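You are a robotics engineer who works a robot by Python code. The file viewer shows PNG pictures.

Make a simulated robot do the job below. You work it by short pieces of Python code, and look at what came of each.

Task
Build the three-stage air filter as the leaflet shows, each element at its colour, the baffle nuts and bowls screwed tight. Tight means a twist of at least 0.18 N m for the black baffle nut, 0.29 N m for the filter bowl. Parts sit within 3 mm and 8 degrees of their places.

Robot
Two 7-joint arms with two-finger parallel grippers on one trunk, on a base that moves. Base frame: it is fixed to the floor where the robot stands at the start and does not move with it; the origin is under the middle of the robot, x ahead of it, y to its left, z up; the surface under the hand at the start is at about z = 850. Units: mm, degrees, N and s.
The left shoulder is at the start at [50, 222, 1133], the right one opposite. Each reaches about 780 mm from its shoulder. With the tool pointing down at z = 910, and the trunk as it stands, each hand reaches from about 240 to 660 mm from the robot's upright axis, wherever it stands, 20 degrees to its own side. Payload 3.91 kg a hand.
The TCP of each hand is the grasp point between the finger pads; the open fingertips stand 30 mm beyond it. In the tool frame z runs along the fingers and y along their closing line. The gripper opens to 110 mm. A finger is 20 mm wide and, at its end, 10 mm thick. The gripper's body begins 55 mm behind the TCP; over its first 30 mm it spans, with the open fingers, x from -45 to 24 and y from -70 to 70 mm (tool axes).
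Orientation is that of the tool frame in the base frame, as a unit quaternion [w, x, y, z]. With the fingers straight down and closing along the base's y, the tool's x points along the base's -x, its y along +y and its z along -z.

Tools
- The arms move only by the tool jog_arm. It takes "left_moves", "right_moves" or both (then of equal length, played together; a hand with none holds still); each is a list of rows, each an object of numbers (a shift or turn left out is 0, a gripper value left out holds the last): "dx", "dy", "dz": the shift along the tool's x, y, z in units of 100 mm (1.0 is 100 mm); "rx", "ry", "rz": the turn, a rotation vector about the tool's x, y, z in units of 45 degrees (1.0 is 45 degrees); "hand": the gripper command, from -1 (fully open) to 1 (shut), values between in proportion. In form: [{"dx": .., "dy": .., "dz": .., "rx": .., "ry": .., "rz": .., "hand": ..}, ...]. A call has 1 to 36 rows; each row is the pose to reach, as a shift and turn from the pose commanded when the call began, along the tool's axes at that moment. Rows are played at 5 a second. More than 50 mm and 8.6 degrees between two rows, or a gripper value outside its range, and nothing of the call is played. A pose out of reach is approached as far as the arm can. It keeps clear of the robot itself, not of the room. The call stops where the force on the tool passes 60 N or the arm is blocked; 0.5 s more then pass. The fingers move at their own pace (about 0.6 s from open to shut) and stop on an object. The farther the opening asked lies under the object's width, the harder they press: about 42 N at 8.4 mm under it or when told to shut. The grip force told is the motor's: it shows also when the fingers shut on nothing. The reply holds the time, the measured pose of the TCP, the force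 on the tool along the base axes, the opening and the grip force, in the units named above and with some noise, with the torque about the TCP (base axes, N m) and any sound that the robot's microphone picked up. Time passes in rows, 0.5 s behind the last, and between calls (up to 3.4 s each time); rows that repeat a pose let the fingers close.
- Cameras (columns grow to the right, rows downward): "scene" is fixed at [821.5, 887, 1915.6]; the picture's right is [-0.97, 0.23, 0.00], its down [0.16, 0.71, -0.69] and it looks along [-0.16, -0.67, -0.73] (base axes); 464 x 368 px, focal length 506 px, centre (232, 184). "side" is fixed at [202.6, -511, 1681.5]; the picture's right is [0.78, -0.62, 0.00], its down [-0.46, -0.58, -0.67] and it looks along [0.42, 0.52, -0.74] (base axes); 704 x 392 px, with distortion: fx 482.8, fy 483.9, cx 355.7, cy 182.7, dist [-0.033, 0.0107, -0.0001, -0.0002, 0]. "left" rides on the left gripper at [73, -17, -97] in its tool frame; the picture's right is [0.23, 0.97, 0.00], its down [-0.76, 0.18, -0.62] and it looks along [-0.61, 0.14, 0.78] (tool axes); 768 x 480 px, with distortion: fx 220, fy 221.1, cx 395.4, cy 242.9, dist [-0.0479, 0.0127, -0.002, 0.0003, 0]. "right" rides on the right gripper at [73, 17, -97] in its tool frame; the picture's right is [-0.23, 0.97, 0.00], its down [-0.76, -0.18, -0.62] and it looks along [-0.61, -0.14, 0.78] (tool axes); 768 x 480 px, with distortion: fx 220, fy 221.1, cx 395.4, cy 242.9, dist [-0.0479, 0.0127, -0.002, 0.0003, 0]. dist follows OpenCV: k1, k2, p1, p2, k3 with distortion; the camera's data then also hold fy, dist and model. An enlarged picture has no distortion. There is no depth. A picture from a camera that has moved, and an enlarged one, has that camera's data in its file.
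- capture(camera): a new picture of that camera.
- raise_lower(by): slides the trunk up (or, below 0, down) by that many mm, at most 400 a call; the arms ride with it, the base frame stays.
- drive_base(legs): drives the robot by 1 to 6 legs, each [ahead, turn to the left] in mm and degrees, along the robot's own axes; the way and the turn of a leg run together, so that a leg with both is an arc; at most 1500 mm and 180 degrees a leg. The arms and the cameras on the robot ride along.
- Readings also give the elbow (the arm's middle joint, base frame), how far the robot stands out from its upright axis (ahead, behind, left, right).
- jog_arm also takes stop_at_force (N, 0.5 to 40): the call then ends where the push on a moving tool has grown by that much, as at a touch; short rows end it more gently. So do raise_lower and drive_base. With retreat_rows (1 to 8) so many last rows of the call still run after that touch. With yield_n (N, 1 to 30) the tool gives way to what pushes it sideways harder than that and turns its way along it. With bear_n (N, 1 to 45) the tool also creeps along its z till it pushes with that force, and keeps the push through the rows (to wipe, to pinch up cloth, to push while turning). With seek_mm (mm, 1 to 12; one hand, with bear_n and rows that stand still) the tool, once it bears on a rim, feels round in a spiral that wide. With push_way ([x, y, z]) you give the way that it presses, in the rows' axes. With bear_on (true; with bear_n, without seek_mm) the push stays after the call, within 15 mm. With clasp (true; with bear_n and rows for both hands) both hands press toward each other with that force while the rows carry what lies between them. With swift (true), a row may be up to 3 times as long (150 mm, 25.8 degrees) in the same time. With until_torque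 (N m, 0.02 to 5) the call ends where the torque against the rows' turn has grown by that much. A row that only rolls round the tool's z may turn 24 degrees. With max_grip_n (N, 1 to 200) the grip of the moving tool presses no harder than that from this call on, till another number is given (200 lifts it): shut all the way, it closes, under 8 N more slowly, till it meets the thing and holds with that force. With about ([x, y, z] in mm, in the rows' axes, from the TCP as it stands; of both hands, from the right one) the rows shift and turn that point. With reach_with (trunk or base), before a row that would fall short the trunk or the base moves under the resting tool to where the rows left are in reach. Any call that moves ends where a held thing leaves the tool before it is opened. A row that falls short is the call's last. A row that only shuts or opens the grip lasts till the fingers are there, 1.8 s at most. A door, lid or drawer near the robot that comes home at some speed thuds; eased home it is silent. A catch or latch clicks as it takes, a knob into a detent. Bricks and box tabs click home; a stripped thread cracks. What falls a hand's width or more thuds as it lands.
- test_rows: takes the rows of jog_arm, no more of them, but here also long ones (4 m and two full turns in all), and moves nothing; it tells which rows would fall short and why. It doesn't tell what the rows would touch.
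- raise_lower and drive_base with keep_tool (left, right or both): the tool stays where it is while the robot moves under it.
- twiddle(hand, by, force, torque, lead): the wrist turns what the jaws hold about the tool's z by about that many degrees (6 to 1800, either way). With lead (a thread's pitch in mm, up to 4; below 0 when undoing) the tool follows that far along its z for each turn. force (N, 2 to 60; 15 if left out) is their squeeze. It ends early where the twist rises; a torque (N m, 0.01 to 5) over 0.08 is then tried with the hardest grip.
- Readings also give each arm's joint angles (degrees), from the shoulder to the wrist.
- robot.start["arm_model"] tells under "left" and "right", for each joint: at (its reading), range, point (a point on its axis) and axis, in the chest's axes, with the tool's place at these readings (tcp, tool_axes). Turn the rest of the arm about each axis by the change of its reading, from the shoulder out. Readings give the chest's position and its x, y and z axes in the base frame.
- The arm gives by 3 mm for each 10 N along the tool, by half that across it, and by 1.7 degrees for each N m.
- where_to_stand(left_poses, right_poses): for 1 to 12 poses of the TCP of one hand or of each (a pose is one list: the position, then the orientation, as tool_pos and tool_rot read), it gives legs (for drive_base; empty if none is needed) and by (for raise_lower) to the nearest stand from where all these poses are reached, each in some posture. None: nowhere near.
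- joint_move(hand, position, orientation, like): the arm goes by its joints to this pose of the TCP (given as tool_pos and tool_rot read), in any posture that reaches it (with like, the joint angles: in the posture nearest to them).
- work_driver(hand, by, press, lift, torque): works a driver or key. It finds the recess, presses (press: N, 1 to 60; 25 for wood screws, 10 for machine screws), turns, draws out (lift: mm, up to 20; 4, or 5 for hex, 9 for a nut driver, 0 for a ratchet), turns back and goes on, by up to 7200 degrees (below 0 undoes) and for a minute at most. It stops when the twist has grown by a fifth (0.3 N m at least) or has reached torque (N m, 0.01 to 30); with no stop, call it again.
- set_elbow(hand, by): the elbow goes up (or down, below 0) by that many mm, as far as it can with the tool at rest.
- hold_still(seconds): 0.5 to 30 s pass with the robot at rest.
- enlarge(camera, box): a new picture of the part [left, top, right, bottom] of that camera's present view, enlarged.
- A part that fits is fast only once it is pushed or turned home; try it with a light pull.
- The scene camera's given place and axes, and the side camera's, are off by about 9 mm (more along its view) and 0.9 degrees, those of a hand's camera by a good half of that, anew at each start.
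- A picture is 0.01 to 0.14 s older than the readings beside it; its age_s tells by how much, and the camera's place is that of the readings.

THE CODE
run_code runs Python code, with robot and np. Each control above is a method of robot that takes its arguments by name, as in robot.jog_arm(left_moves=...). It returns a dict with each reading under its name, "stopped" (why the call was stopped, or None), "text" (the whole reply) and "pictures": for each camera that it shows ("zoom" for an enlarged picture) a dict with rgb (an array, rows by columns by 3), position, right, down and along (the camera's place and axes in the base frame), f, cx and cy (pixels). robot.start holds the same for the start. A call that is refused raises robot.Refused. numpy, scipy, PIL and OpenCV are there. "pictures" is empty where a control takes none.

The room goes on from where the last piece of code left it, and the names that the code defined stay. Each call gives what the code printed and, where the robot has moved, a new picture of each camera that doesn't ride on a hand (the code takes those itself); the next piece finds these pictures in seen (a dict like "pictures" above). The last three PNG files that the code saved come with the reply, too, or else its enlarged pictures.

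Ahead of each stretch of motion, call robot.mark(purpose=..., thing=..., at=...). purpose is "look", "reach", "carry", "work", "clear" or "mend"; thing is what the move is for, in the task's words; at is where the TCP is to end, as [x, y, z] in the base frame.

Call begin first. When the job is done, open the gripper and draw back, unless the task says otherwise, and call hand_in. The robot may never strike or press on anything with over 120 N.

Request:
begin()

```text
The code runs in /workdir/runs/start0.
t: 0.0
left_tool_pos: [447.2, 369.7, 1201.0]
left_tool_rot: [0.0, -0.001, 1.0, 0.0]
left_force: [-0.2, 0.2, -0.7]
left_moment: [-0.03, 0.02, -0.06]
left_grip_width: 110.0
left_grip_force: 0.0
left_joint angles: [-28.4, 136.7, 38.1, 72.5, 128.5, -101.1, 13.1]
left_elbow: [171.2, 416.1, 1323.4]
right_tool_pos: [392.2, -93.6, 1232.2]
right_tool_rot: [0.0, 0.001, 1.0, -0.001]
right_force: [-0.2, 0.7, 0.0]
right_moment: [0.02, -0.01, -0.01]
right_grip_width: 110.2
right_grip_force: 0.0
right_joint angles: [128.5, 24.8, -87.6, 82.8, -55.8, 111.2, -114.5]
right_elbow: [265.3, -331.4, 1305.0]
trunk travel left (down, up): [-375.0, 107.0]
robot x, y, heading: [1.3, 0.4, 0.0]
stands out: [492.0, 293.0, 489.0, 391.0]
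chest position: [-0.5, -0.6, 1132.9]
chest axes: [[1.0, 0.0, 0.0], [0.0, 1.0, 0.0], [0.0, 0.0, 1.0]]
at 0 s; pictures: scene, side
```

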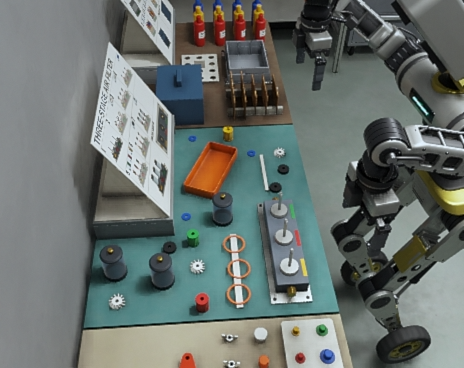

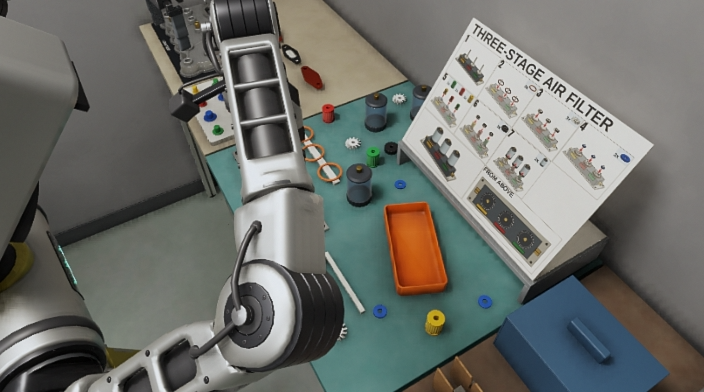

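```python
from PIL import Image
import cv2
def save(p,name,scale=1):
    im=Image.fromarray(p['rgb'])
    if scale!=1: im=im.resize((int(im.width*scale),int(im.height*scale)),Image.LANCZOS)
    im.save(name)
r=robot.enlarge(camera='side',box=[400,10,660,290])
p=r['pictures']['zoom']; print({k:(v if k!='rgb' else v.shape) for k,v in p.items()})
save(p,'a.png')
print(robot.start.keys())
print(robot.start['arm_model'])
```

```text
{'position': array([ 202.6, -511. , 1681.5]), 'right': array([ 0.7826, -0.6225,  0.    ]), 'down': array([-0.4617, -0.5805, -0.6707]), 'along': array([ 0.4175,  0.5249, -0.7417]), 'f': 665.2, 'cx': 172.8, 'cy': 240.9, 'age_s': 0.083, 'rgb': (390, 704, 3)}
dict_keys(['stopped', 'text', 't', 'left_tool_pos', 'left_tool_rot', 'left_force', 'left_moment', 'left_grip_width', 'left_grip_force', 'left_joint angles', 'left_elbow', 'right_tool_pos', 'right_tool_rot', 'right_force', 'right_moment', 'right_grip_width', 'right_grip_force', 'right_joint angles', 'right_elbow', 'trunk travel left (down, up)', 'robot x, y, heading', 'stands out', 'chest position', 'chest axes', 'pictures', 'arm_model'])
{'left': {'at': [-28.36, 136.72, 38.14, 72.46, 128.5, -101.07, 13.08], 'range': [[-66.0, 170.0], [-23.0, 147.0], [-147.0, 147.0], [2.0, 144.0], [-164.0, 164.0], [-115.0, 115.0], [-172.0, 172.0]], 'point': [[50.0, 157.8, 0.0], [50.0, 222.2, 0.0], [80.9, 283.5, 57.2], [170.8, 417.3, 190.6], [260.1, 412.6, 220.6], [447.3, 369.1, 258.2], [447.3, 369.1, 203.2]], 'axis': [[0.0, -1.0, 0.0], [0.88, 0.0, -0.475], [-0.3458, -0.6856, -0.6406], [0.2873, 0.5725, -0.7679], [-0.9559, 0.222, -0.1921], [-0.2262, -0.9741, -0.0002], [-0.0002, -0.0002, 1.0]], 'slides': [False, False, False, False, False, False, False], 'tcp': [447.3, 369.2, 68.2], 'tool_axes': [[-1.0, -0.0002, -0.0002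], [-0.0002, 1.0, 0.0002], [0.0002, 0.0002, -1.0]]}, 'right': {'at': [128.53, 24.76, -87.57, 82.8, -55.79, 111.2, -114.48], 'range': [[-66.0, 170.0], [-23.0, 147.0], [-147.0, 147.0], [2.0, 144.0], [-164.0, 164.0], [-115.0, 115.0], [-172.0, 172.0]], 'point': [[50.0, -157.8, 0.0], [50.0, -222.2, 0.0], [113.4, -259.6, 50.5], [267.4, -328.7, 174.2], [316.5, -261.2, 218.1], [392.4, -95.2, 289.1], [392.4, -95.2, 234.1]], 'axis': [[0.0, -1.0, 0.0], [0.6229, 0.0, -0.7823], [0.7104, -0.4188, 0.5657], [-0.6363, -0.0386, 0.7705], [0.3875, 0.8476, 0.3624], [-0.9094, 0.4159, -0.0005], [0.0008, 0.0006, -1.0]], 'slides': [False, False, False, False, False, False, False], 'tcp': [392.5, -95.1, 99.1], 'tool_axes': [[-1.0, 0.0017, -0.0008], [0.0017, 1.0, 0.0006], [0.0008, 0.0006, -1.0]]}}
at 0 s; pictures: a.png
```

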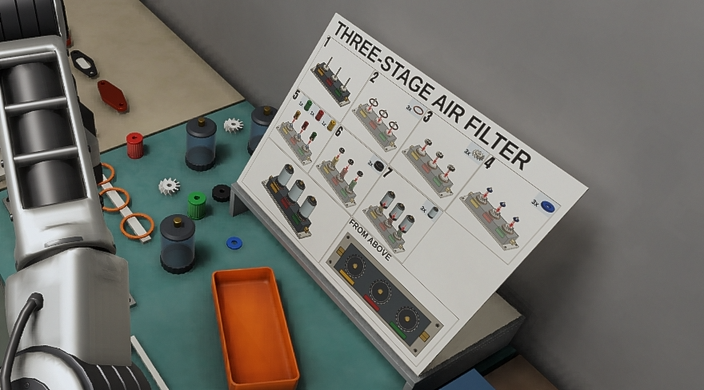

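```python
def zoom(cam,box,name=None):
    r=robot.enlarge(camera=cam,box=box)
    p=r['pictures']['zoom']
    if name: save(p,name)
    return p
z1=zoom('side',[440,30,560,100],'a.png')
z2=zoom('side',[510,80,640,160],'b.png')
z3=zoom('side',[415,65,535,135],'c.png')
```

```text
at 0 s; pictures: a.png, b.png, c.png
```

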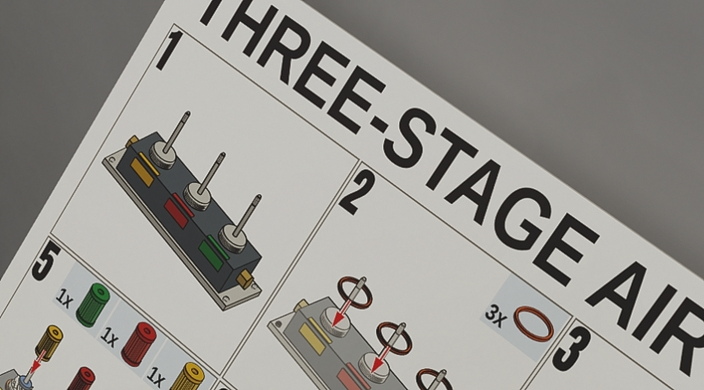

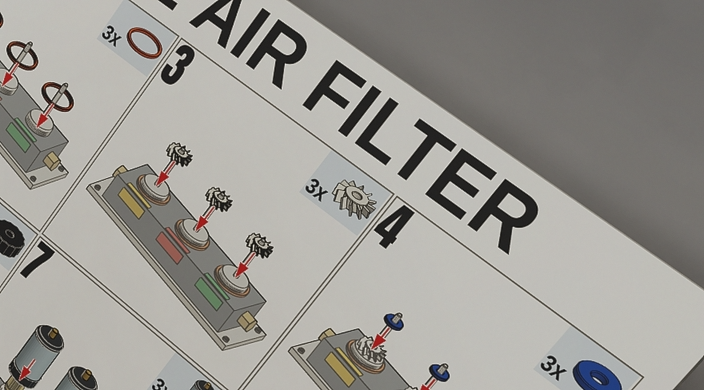

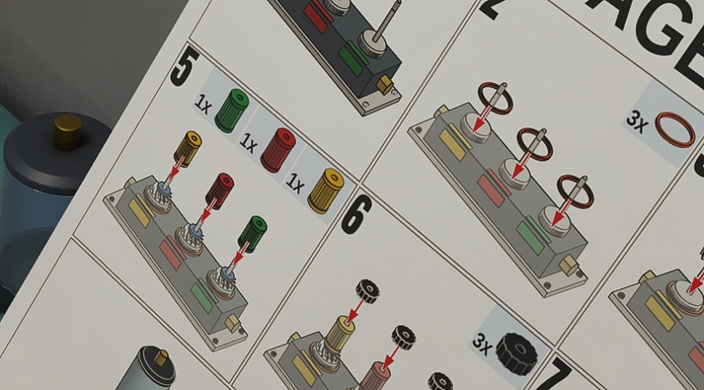

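```python
z1=zoom('side',[540,125,660,195],'a.png')
z2=zoom('side',[450,105,570,205],'b.png')
z3=zoom('side',[400,120,570,280],'c.png')
```

```text
at 0 s; pictures: a.png, b.png, c.png
```

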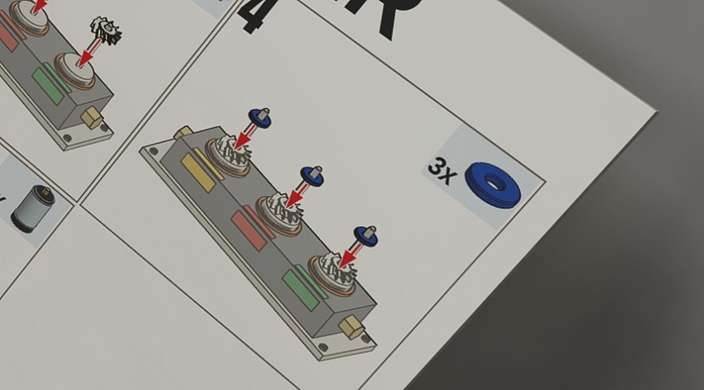

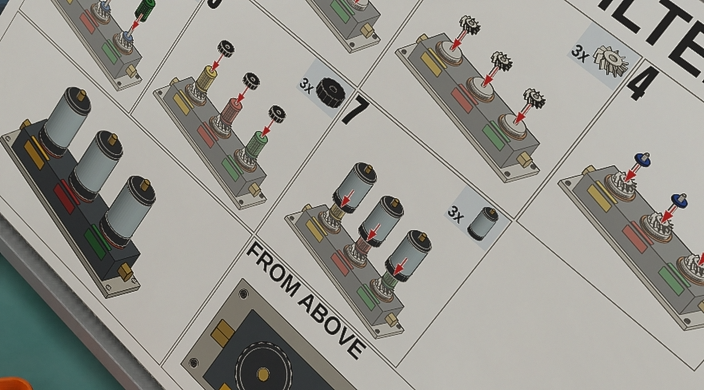

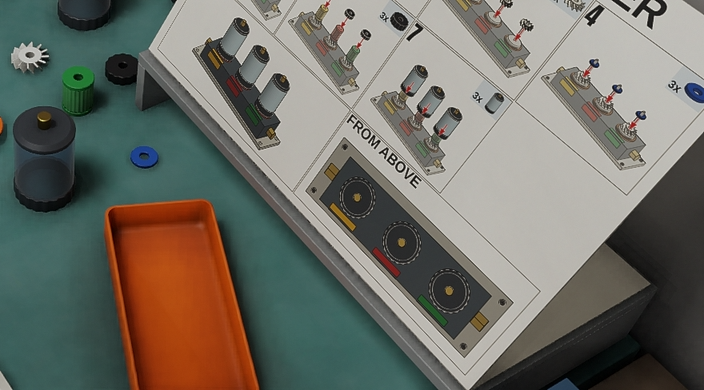

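```python
z1=zoom('scene',[80,110,330,330],'a.png')
z2=zoom('scene',[215,190,325,315],'b.png')
z3=zoom('scene',[90,200,220,325],'c.png')
for z in (z1,z2,z3): print({k:(v if k!='rgb' else v.shape) for k,v in z.items()})
```

```text
{'position': array([ 821.5,  887. , 1915.6]), 'right': array([-0.974 ,  0.2265,  0.    ]), 'down': array([ 0.1646,  0.7076, -0.6871]), 'along': array([-0.1557, -0.6693, -0.7265]), 'f': 845.6, 'cx': 277.2, 'cy': 123.8, 'age_s': 0.085, 'rgb': (368, 464, 3)}
{'position': array([ 821.5,  887. , 1915.6]), 'right': array([-0.974 ,  0.2265,  0.    ]), 'down': array([ 0.1646,  0.7076, -0.6871]), 'along': array([-0.1557, -0.6693, -0.7265]), 'f': 1488.3, 'cx': 120.1, 'cy': -17.7, 'age_s': 0.085, 'rgb': (368, 464, 3)}
{'position': array([ 821.5,  887. , 1915.6]), 'right': array([-0.974 ,  0.2265,  0.    ]), 'down': array([ 0.1646,  0.7076, -0.6871]), 'along': array([-0.1557, -0.6693, -0.7265]), 'f': 1488.3, 'cx': 458.7, 'cy': -47.1, 'age_s': 0.085, 'rgb': (368, 464, 3)}
at 0 s; pictures: a.png, b.png, c.png
```

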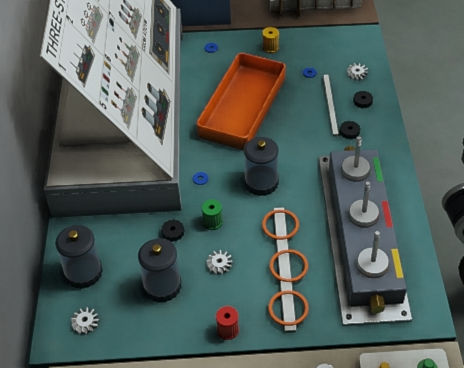

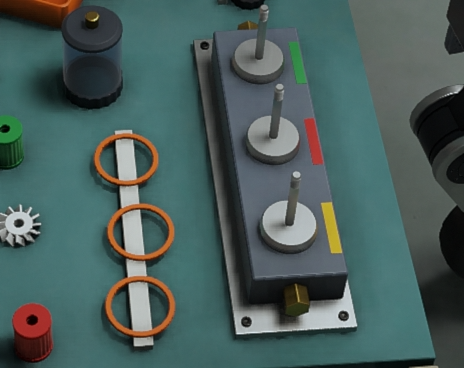

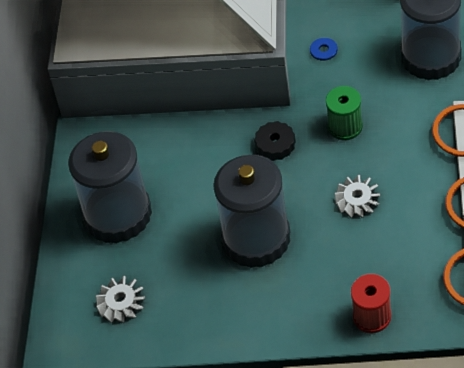

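```python
pl=robot.capture(camera='left')['pictures']['left']
pr=robot.capture(camera='right')['pictures']['right']
for z in (pl,pr): print({k:(v if k!='rgb' else v.shape) for k,v in z.items()})
save(pl,'a.png',1.5);save(pr,'b.png',1.5)
S0=robot.start['pictures']
for z in S0.values(): print({k:(v if k!='rgb' else v.shape) for k,v in z.items()})
```

```text
{'position': array([ 373.9,  350.2, 1298.3]), 'right': array([-2.293e-01,  9.734e-01,  5.000e-04]), 'down': array([0.7619, 0.1791, 0.6225]), 'along': array([ 0.6058,  0.1431, -0.7826]), 'f': 220.0, 'cx': 395.4, 'cy': 242.9, 'fy': 221.1, 'dist': array([-0.0479,  0.0127, -0.002 ,  0.0003,  0.    ]), 'model': 'radial', 'age_s': 0.054, 'rgb': (480, 768, 3)}
{'position': array([ 319.3,  -77.6, 1329.6]), 'right': array([ 2.283e-01,  9.736e-01, -9.000e-04]), 'down': array([ 0.7619, -0.1781,  0.6227]), 'along': array([ 0.6061, -0.1429, -0.7825]), 'f': 220.0, 'cx': 395.4, 'cy': 242.9, 'fy': 221.1, 'dist': array([-0.0479,  0.0127, -0.002 ,  0.0003,  0.    ]), 'model': 'radial', 'age_s': 0.042, 'rgb': (480, 768, 3)}
{'position': array([ 821.5,  887. , 1915.6]), 'right': array([-0.974 ,  0.2265,  0.    ]), 'down': array([ 0.1646,  0.7076, -0.6871]), 'along': array([-0.1557, -0.6693, -0.7265]), 'f': 505.5, 'cx': 232.0, 'cy': 184.0, 'age_s': 0.085, 'rgb': (368, 464, 3)}
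{'position': array([ 319.3,  -77.6, 1329.6]), 'right': array([ 2.283e-01,  9.736e-01, -9.000e-04]), 'down': array([ 0.7619, -0.1781,  0.6227]), 'along': array([ 0.6061, -0.1429, -0.7825]), 'f': 220.0, 'cx': 395.4, 'cy': 242.9, 'fy': 221.1, 'dist': array([-0.0479,  0.0127, -0.002 ,  0.0003,  0.    ]), 'model': 'radial', 'age_s': 0.042, 'rgb': (480, 768, 3)}
{'position': array([ 373.9,  350.2, 1298.3]), 'right': array([-2.293e-01,  9.734e-01,  5.000e-04]), 'down': array([0.7619, 0.1791, 0.6225]), 'along': array([ 0.6058,  0.1431, -0.7826]), 'f': 220.0, 'cx': 395.4, 'cy': 242.9, 'fy': 221.1, 'dist': array([-0.0479,  0.0127, -0.002 ,  0.0003,  0.    ]), 'model': 'radial', 'age_s': 0.054, 'rgb': (480, 768, 3)}
{'position': array([ 202.6, -511. , 1681.5]), 'right': array([ 0.7826, -0.6225,  0.    ]), 'down': array([-0.4617, -0.5805, -0.6707]), 'along': array([ 0.4175,  0.5249, -0.7417]), 'f': 482.8, 'cx': 355.7, 'cy': 182.7, 'fy': 483.9, 'dist': array([-0.033 ,  0.0107, -0.0001, -0.0002,  0.    ]), 'model': 'radial', 'age_s': 0.083, 'rgb': (392, 704, 3)}
at 0 s; pictures: a.png, b.png
```

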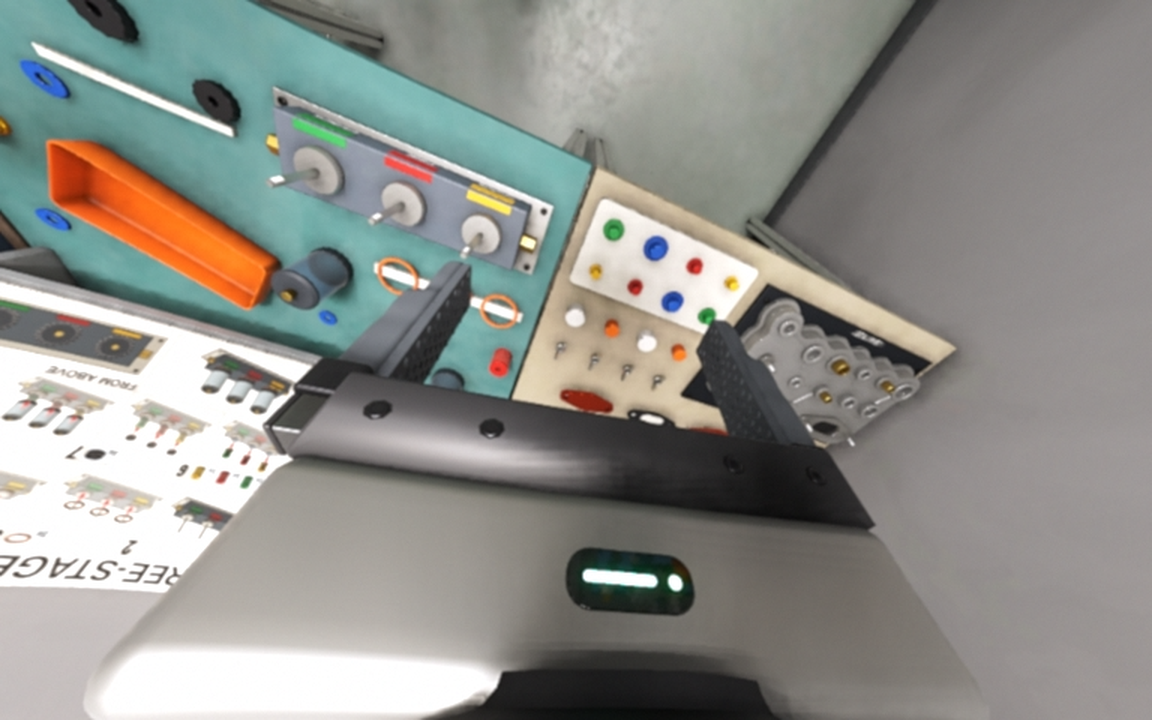

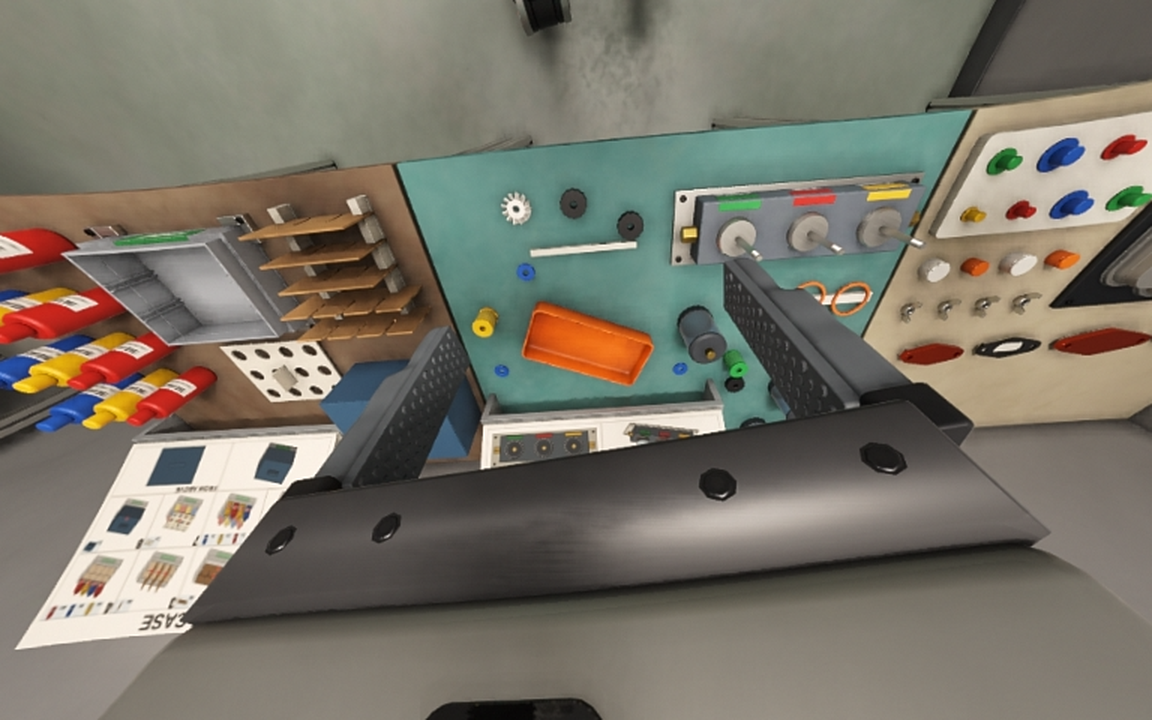

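```python
zl1=zoom('left',[170,45,380,190],'a.png')
zr1=zoom('right',[435,105,630,215],'b.png')
zr2=zoom('right',[300,115,510,270],'c.png')
for z in (zl1,zr1,zr2): print({k:(v if k!='rgb' else v.shape) for k,v in z.items()})
```

```text
{'position': array([ 373.9,  350.2, 1298.3]), 'right': array([-2.293e-01,  9.734e-01,  5.000e-04]), 'down': array([0.7619, 0.1791, 0.6225]), 'along': array([ 0.6058,  0.1431, -0.7826]), 'f': 695.1, 'cx': 780.2, 'cy': 646.5, 'age_s': 0.054, 'rgb': (480, 768, 3)}
{'position': array([ 319.3,  -77.6, 1329.6]), 'right': array([ 2.283e-01,  9.736e-01, -9.000e-04]), 'down': array([ 0.7619, -0.1781,  0.6227]), 'along': array([ 0.6061, -0.1429, -0.7825]), 'f': 824.3, 'cx': -148.7, 'cy': 558.8, 'age_s': 0.042, 'rgb': (480, 768, 3)}
{'position': array([ 319.3,  -77.6, 1329.6]), 'right': array([ 2.283e-01,  9.736e-01, -9.000e-04]), 'down': array([ 0.7619, -0.1781,  0.6227]), 'along': array([ 0.6061, -0.1429, -0.7825]), 'f': 671.0, 'cx': 353.7, 'cy': 396.1, 'age_s': 0.042, 'rgb': (480, 768, 3)}
at 0 s; pictures: a.png, b.png, c.png
```

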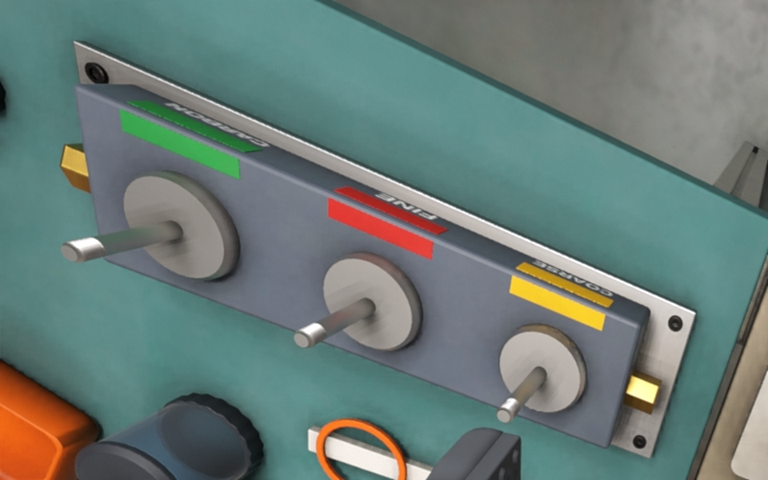

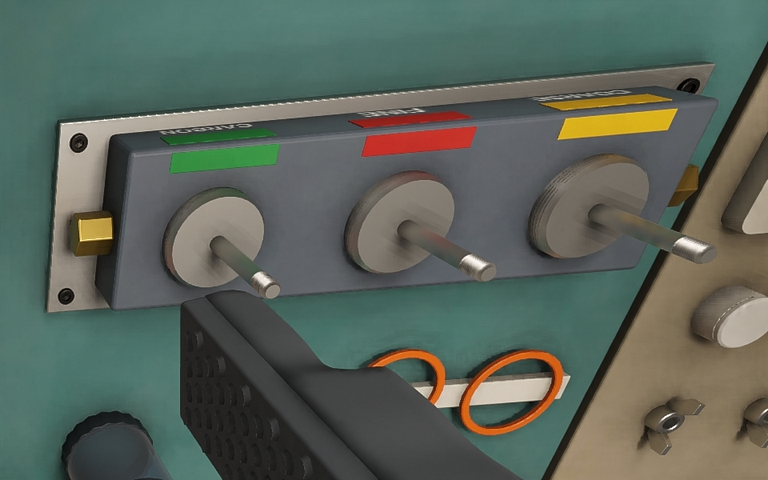

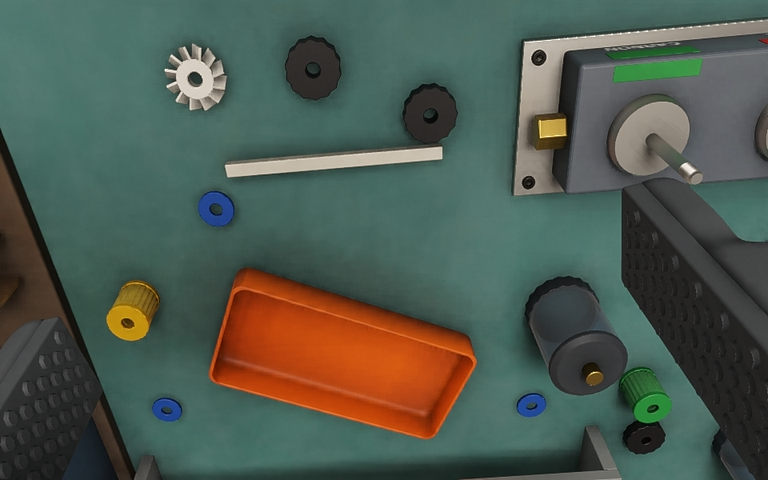

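```python
from scipy.spatial.transform import Rotation as Rot
np.set_printoptions(precision=1,suppress=True,linewidth=160)
def ray(p,u,v):
    if 'dist' in p:
        K=np.array([[p['f'],0,p['cx']],[0,p['fy'],p['cy']],[0,0,1]])
        x,y=cv2.undistortPointsIter(np.array([[[u,v]]],float),K,np.array(p['dist']),None,None,(3,50,1e-9))[0,0]
    else:
        x=(u-p['cx'])/p['f'];y=(v-p['cy'])/p['f']
    d=p['along']+x*p['right']+y*p['down']
    return np.array(p['position'],float),d/np.linalg.norm(d)
def onz(p,u,v,z):
    o,d=ray(p,u,v); return o+d*(z-o[2])/d[2]
def tri(obs):
    A=np.zeros((3,3));b=np.zeros(3);rs=[]
    for p,u,v in obs:
        o,d=ray(p,u,v);M=np.eye(3)-np.outer(d,d);A+=M;b+=M@o;rs.append((o,M))
    X=np.linalg.solve(A,b)
    return X,[round(float(np.linalg.norm(M@(X-o))),1) for o,M in rs]
def proj(p,X):
    X=np.atleast_2d(X)-p['position'];z=X@p['along'];x=X@p['right']/z;y=X@p['down']/z
    if 'dist' in p:
        k1,k2,p1,p2,k3=p['dist'];r2=x*x+y*y;s=1+k1*r2+k2*r2*r2+k3*r2**3
        x,y=x*s+2*p1*x*y+p2*(r2+2*x*x),y*s+p1*(r2+2*y*y)+2*p2*x*y
        return np.c_[x*p['f']+p['cx'],y*p['fy']+p['cy']]
    return np.c_[x*p['f']+p['cx'],y*p['f']+p['cy']]
zs1,zs2,zs3=z1,z2,z3
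for n,a,b,c in [('tipG',(70,252),(271,291),(264,8)),('tipR',(302,340),(487,272),(280,88)),('tipY',(504,416),(706,256),(296,175)),
   ('baseG',(174,232),(218,245),(259,58)),('baseR',(367,307),(406,230),(273,137)),('baseY',(539,374),(598,214),(289,224)),
   ('scr1',(96,73),(79,143),(None)),('scr3',(675,324),(689,86),(344,316))]:
    obs=[(zl1,*a),(zr1,*b)]
    print(n,tri(obs), tri(obs+[(zs2,*c)]) if c else '')
for n,uv in dict(vane=(195,79),nut1=(313,69),nut2=(430,115),w1=(216,209),w2=(167,410),w3=(531,405),yel=(128,323),gre=(652,409),nut3=(645,439),bowl=(594,377)).items():
    print(n,onz(zr2,*uv,855))
for n,uv in dict(vane=(357,71),nut1=(363,97),nut2=(349,128),w1=(309,72),w2=(211,47),w3=(200,178),nut3=(173,229),vane2=(219,260),vane3=(85,319),red=(228,331),gre=(212,221),b1=(262,183),b2=(162,288),b3=(83,273),r1=(281,224),r2=(289,266),r3=(288,308)).items():
    print(n,onz(zs1,*uv,855))
```

```text
tipG (array([492.9,  73. , 968.1]), [0.5, 0.5]) (array([497.4,  71. , 964.4]), [3.8, 4.1, 6.3])
tipR (array([505.6, 162.9, 970.8]), [0.7, 0.7]) (array([510.6, 161.5, 966.7]), [2.9, 5.5, 6.9])
tipY (array([518.7, 250.8, 973.3]), [1.1, 1.1]) (array([524.5, 250. , 968.6]), [2.6, 6.4, 7.8])
baseG (array([494.1,  72.1, 903.2]), [0.1, 0.1]) (array([498.1,  70.6, 898.6]), [3.1, 3.9, 5.3])
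baseR (array([506.8, 161.8, 906.4]), [0.5, 0.5]) (array([511.8, 160.8, 901.1]), [3.2, 5.0, 6.4])
baseY (array([519.3, 250.1, 909.5]), [1.0, 1.0]) (array([525.2, 250. , 903.1]), [3.0, 6.1, 7.1])
scr1 (array([444.1,  16.9, 849.4]), [0.1, 0.1]) 
scr3 (array([488.4, 314.7, 858.4]), [3.2, 3.2]) (array([493.7, 314.6, 852.9]), [0.8, 7.9, 8.1])
vane [ 404. -205.  855.]
nut1 [ 415.8 -127.9  855. ]
nut2 [461.6 -58.3 855. ]
w1 [ 491.5 -223.1  855. ]
w2 [ 663.7 -335.1  855. ]
w3 [733.9  -9.  855. ]
yel [ 568.5 -329.4  855. ]
gre [763.9  98.8 855. ]
nut3 [800.8  93.8 855. ]
bowl [714.2  47.4 855. ]
vane [ 421.4 -186.8  855. ]
nut1 [ 430.6 -119.5  855. ]
nut2 [476.3 -52.5 855. ]
w1 [ 507.8 -204.2  855. ]
w2 [ 670.7 -312.9  855. ]
w3 [744.1  -0.3 855. ]
nut3 [801.6  91.3 855. ]
vane2 [742.8 163.7 855. ]
vane3 [945.7 219.  855. ]
red [751.9 283.6 855. ]
gre [740.3  89.8 855. ]
b1 [648.1  32.8 855. ]
b2 [832.5 192.9 855. ]
b3 [942.9 140.8 855. ]
r1 [637.  119.8 855. ]
r2 [643.1 197.8 855. ]
r3 [661.4 266.9 855. ]
at 0 s; pictures: none, as the robot has not moved
```

```python
fl1=zoom('left',[200,165,360,265],'a.png')
fl2=zoom('left',[420,205,580,305],'b.png')
fr1=zoom('right',[460,160,660,285],'c.png')
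```

```text
at 0 s; pictures: a.png, b.png, c.png
```

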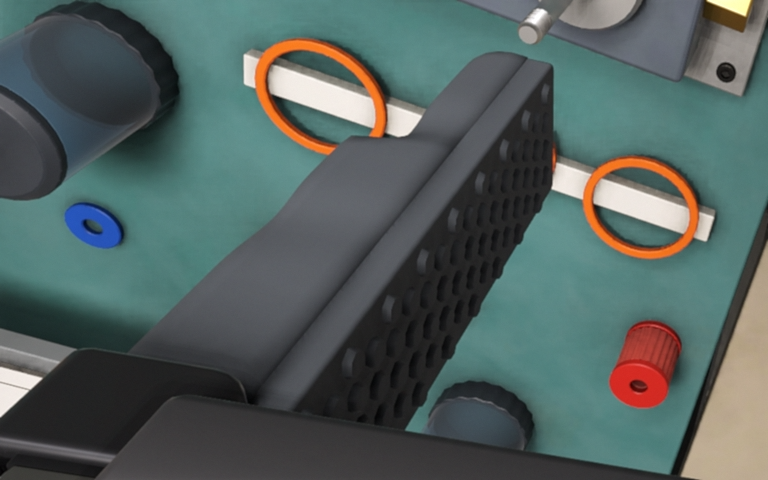

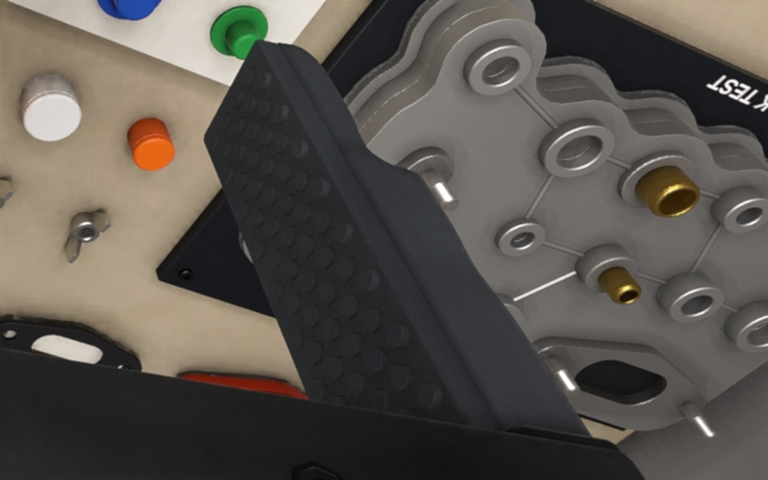

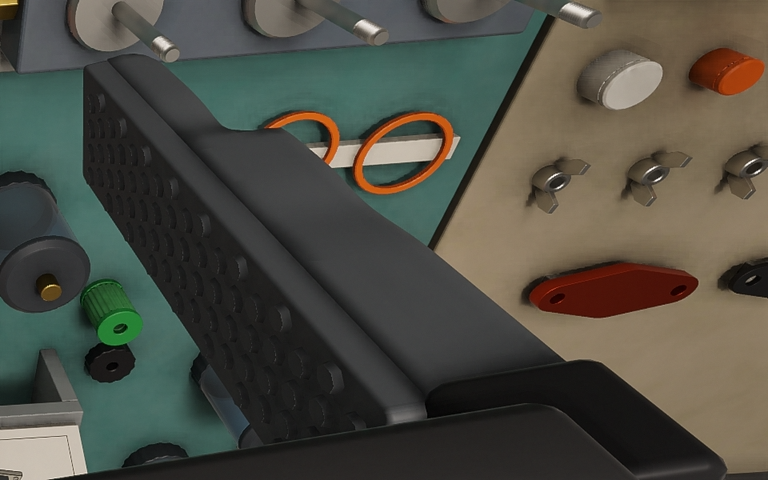

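```python
import time
SIZE={'scene':(464,368),'side':(704,392),'left':(768,480),'right':(768,480)}
def tiles(cam,box,k=6):
    W,H=SIZE[cam];w,h=W/k,H/k
    nx=max(1,int(np.ceil((box[2]-box[0]-w)/(w*0.85)))+1);ny=max(1,int(np.ceil((box[3]-box[1]-h)/(h*0.85)))+1)
    out=[]
    for x in (np.linspace(box[0],box[2]-w,nx) if nx>1 else [(box[0]+box[2]-w)/2]):
        for y in (np.linspace(box[1],box[3]-h,ny) if ny>1 else [(box[1]+box[3]-h)/2]):
            x=min(max(x,0),W-w);y=min(max(y,0),H-h)
            out.append(zoom(cam,[int(round(x)),int(round(y)),int(round(x+w)),int(round(y+h))]))
    return out
t0=time.time()
SH={}
def addshot(name,cam,ts,rd=None):
    SH[name]=dict(cam=cam,tiles=ts,rd=rd)
addshot('sc0','scene',tiles('scene',[80,110,330,335]))
addshot('sd0','side',tiles('side',[290,75,545,392]))
addshot('l0','left',tiles('left',[0,0,520,280]),robot.start)
addshot('r0','right',tiles('right',[260,70,660,300]),robot.start)
print(time.time()-t0,{k:len(v['tiles']) for k,v in SH.items()})
for k,v in SH.items():
    print(k,[(t['f'],t['position'].tolist()) for t in v['tiles'][:4]])
print(robot.start['left_tool_pos'],robot.start['left_tool_rot'],type(robot.start['left_tool_pos']))
print(SH['l0']['tiles'][0]['right'].tolist())
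save(SH['l0']['tiles'][0],'a.png')
```

```text
57.65444350242615 {'sc0': 20, 'sd0': 18, 'l0': 20, 'r0': 16}
sc0 [(3046.3, [821.5, 887.0, 1915.6]), (3046.3, [821.5, 887.0, 1915.6]), (3046.3, [821.5, 887.0, 1915.6]), (3046.3, [821.5, 887.0, 1915.6])]
sd0 [(2895.4, [202.6, -511.0, 1681.5]), (2856.9, [202.6, -511.0, 1681.5]), (2901.5, [202.6, -511.0, 1681.5]), (2895.4, [202.6, -511.0, 1681.5])]
l0 [(1204.6, [373.9, 350.2, 1298.3]), (1222.2, [373.9, 350.2, 1298.3]), (1246.6, [373.9, 350.2, 1298.3]), (1262.9, [373.9, 350.2, 1298.3])]
r0 [(1247.8, [319.3, -77.6, 1329.6]), (1278.3, [319.3, -77.6, 1329.6]), (1291.1, [319.3, -77.6, 1329.6]), (1290.3, [319.3, -77.6, 1329.6])]
[447.2, 369.7, 1201.0] [0.0, -0.001, 1.0, 0.0] <class 'list'>
[-0.2293, 0.9734, 0.0005]
at 0 s; pictures: a.png
```

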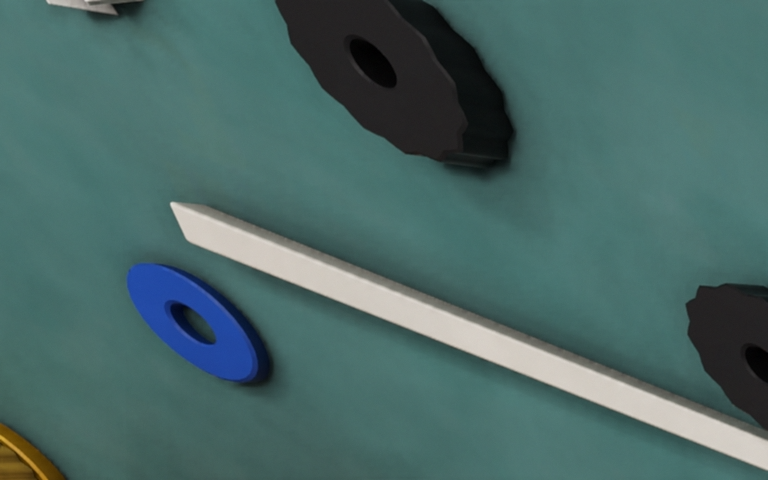

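```python
lib=r'''
import numpy as np, cv2
from PIL import Image, ImageDraw
from scipy.spatial.transform import Rotation as Rot
'''
from PIL import ImageDraw
CORR={c:np.zeros(6) for c in SIZE}   # rotvec(rad) and shift in camera axes
SCORR={}
def axes(p):
    M=np.array([p['right'],p['down'],p['along']],float).T
    U,_,Vt=np.linalg.svd(M);return U@Vt
def campose(name,corr=None,sc=None):
    s=SH[name];p=s['tiles'][0]
    c=(CORR[s['cam']] if corr is None else corr)+(SCORR.get(name,np.zeros(6)) if sc is None else sc)
    R0=axes(p)
    return np.array(p['position'],float)+R0@c[3:],R0@Rot.from_rotvec(c[:3]).as_matrix()
def nrm(name,X):
    o,R=campose(name);Y=(np.asarray(X,float)-o)@R
    return Y[...,:2]/Y[...,2:3]
def sample(name,X):
    n=nrm(name,X);out=np.zeros(X.shape[:2]+(3,),np.uint8);best=np.full(X.shape[:2],-1.0)
    for t in SH[name]['tiles']:
        u=n[...,0]*t['f']+t['cx']-0.5;v=n[...,1]*t['f']+t['cy']-0.5
        H,W=t['rgb'].shape[:2]
        m=np.minimum(np.minimum(u,W-1-u),np.minimum(v,H-1-v))
        m=np.where(m>0,m+t['f']*0.2,-2)
        if (m>best).any():
            im=cv2.remap(t['rgb'],u.astype(np.float32),v.astype(np.float32),cv2.INTER_CUBIC)
            k=m>best;out[k]=im[k];best[k]=m[k]
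    return out
def ortho(name,c,half=30,res=0.2):
    # picture: right = -y, up = +x (as the robot sees the bench)
    n=int(round(2*half/res));g=(np.arange(n)+0.5)*res-half
    X=np.zeros((n,n,3));X[...,0]=c[0]-g[:,None];X[...,1]=c[1]-g[None,:];X[...,2]=c[2]
    return sample(name,X)
def o2w(c,half,res,u,v): return np.array([c[0]-((v+0.5)*res-half),c[1]-((u+0.5)*res-half),c[2]])
def sheet(items,name,cols=4,half=30,res=0.2,circ=None,gain=1.0):
    n=int(round(2*half/res));rows=(len(items)+cols-1)//cols
    S=Image.new('RGB',(cols*n,rows*n))
    for i,it in enumerate(items):
        sh,c,lab=it[:3]
        a=ortho(sh,c,half,res)
        if gain!=1: a=(255*(a/255.)**(1/gain)).astype(np.uint8)
        im=Image.fromarray(a);d=ImageDraw.Draw(im)
        m=n/2-0.5
        for k in range(-int(half//5)*5,int(half)+1,5):
            L=8 if k%10==0 else 4
            d.line([(m+k/res,0),(m+k/res,L)],fill='yellow');d.line([(0,m+k/res),(L,m+k/res)],fill='yellow')
        d.line([(m-5,m),(m+5,m)],fill='magenta');d.line([(m,m-5),(m,m+5)],fill='magenta')
        for r in (it[3] if len(it)>3 else (circ or [])):
            for a in np.arange(0,360,10): d.point((m+r/res*np.cos(np.radians(a)),m+r/res*np.sin(np.radians(a))),fill='cyan')
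        d.text((12,12),f'{sh} {lab}',fill='white')
        S.paste(im,((i%cols)*n,(i//cols)*n))
    S.save(name)
for sh,fn in (('sc0','a.png'),('r0','b.png'),('l0','c.png')):
    Image.fromarray(ortho(sh,[680,-10,850],380,0.7)).save(fn)
```

```text
at 0 s; pictures: a.png, b.png, c.png
```

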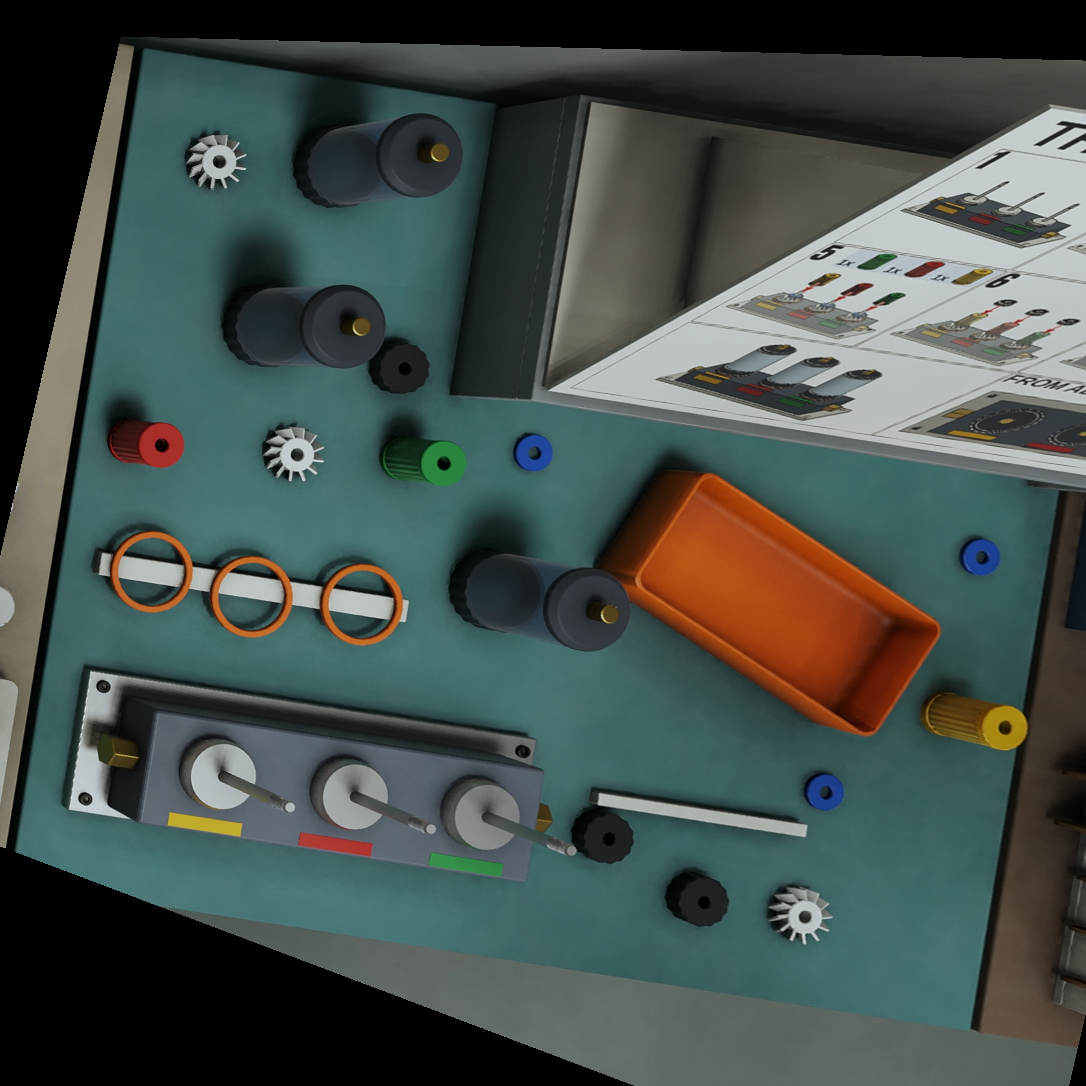

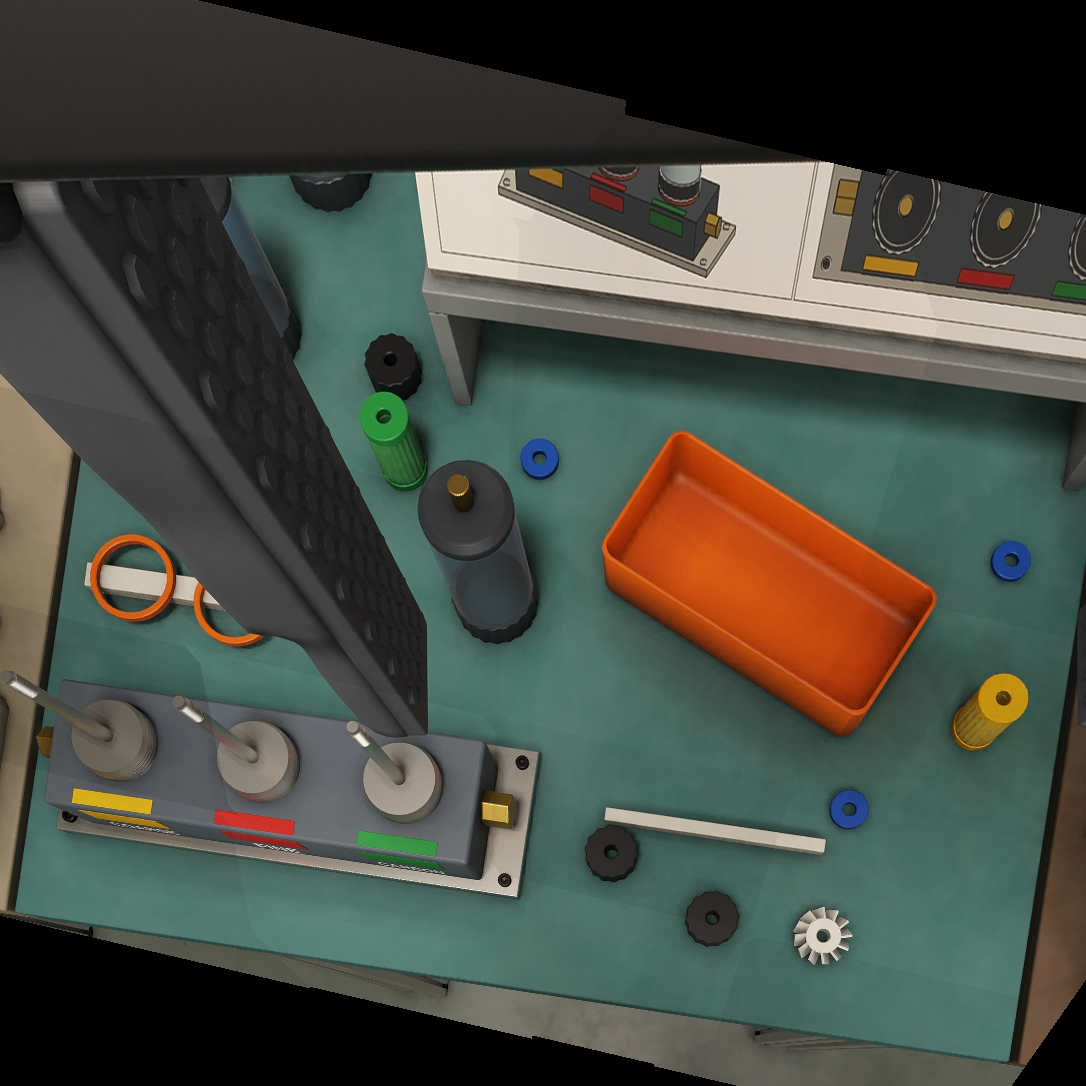

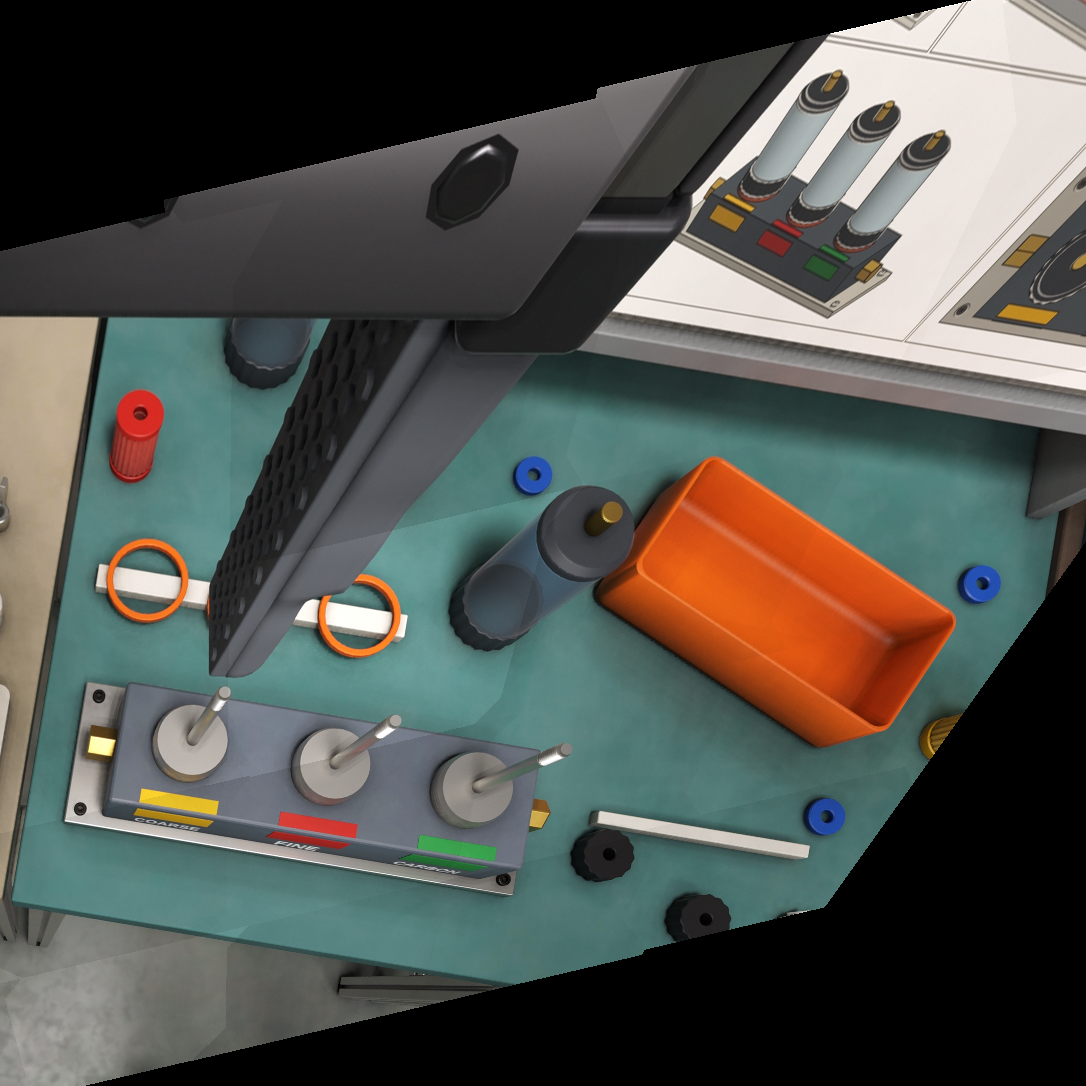

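```python
Image.fromarray(ortho('sd0',[680,-10,850],380,0.7)).save('a.png')
```

```text
at 0 s; pictures: a.png
```

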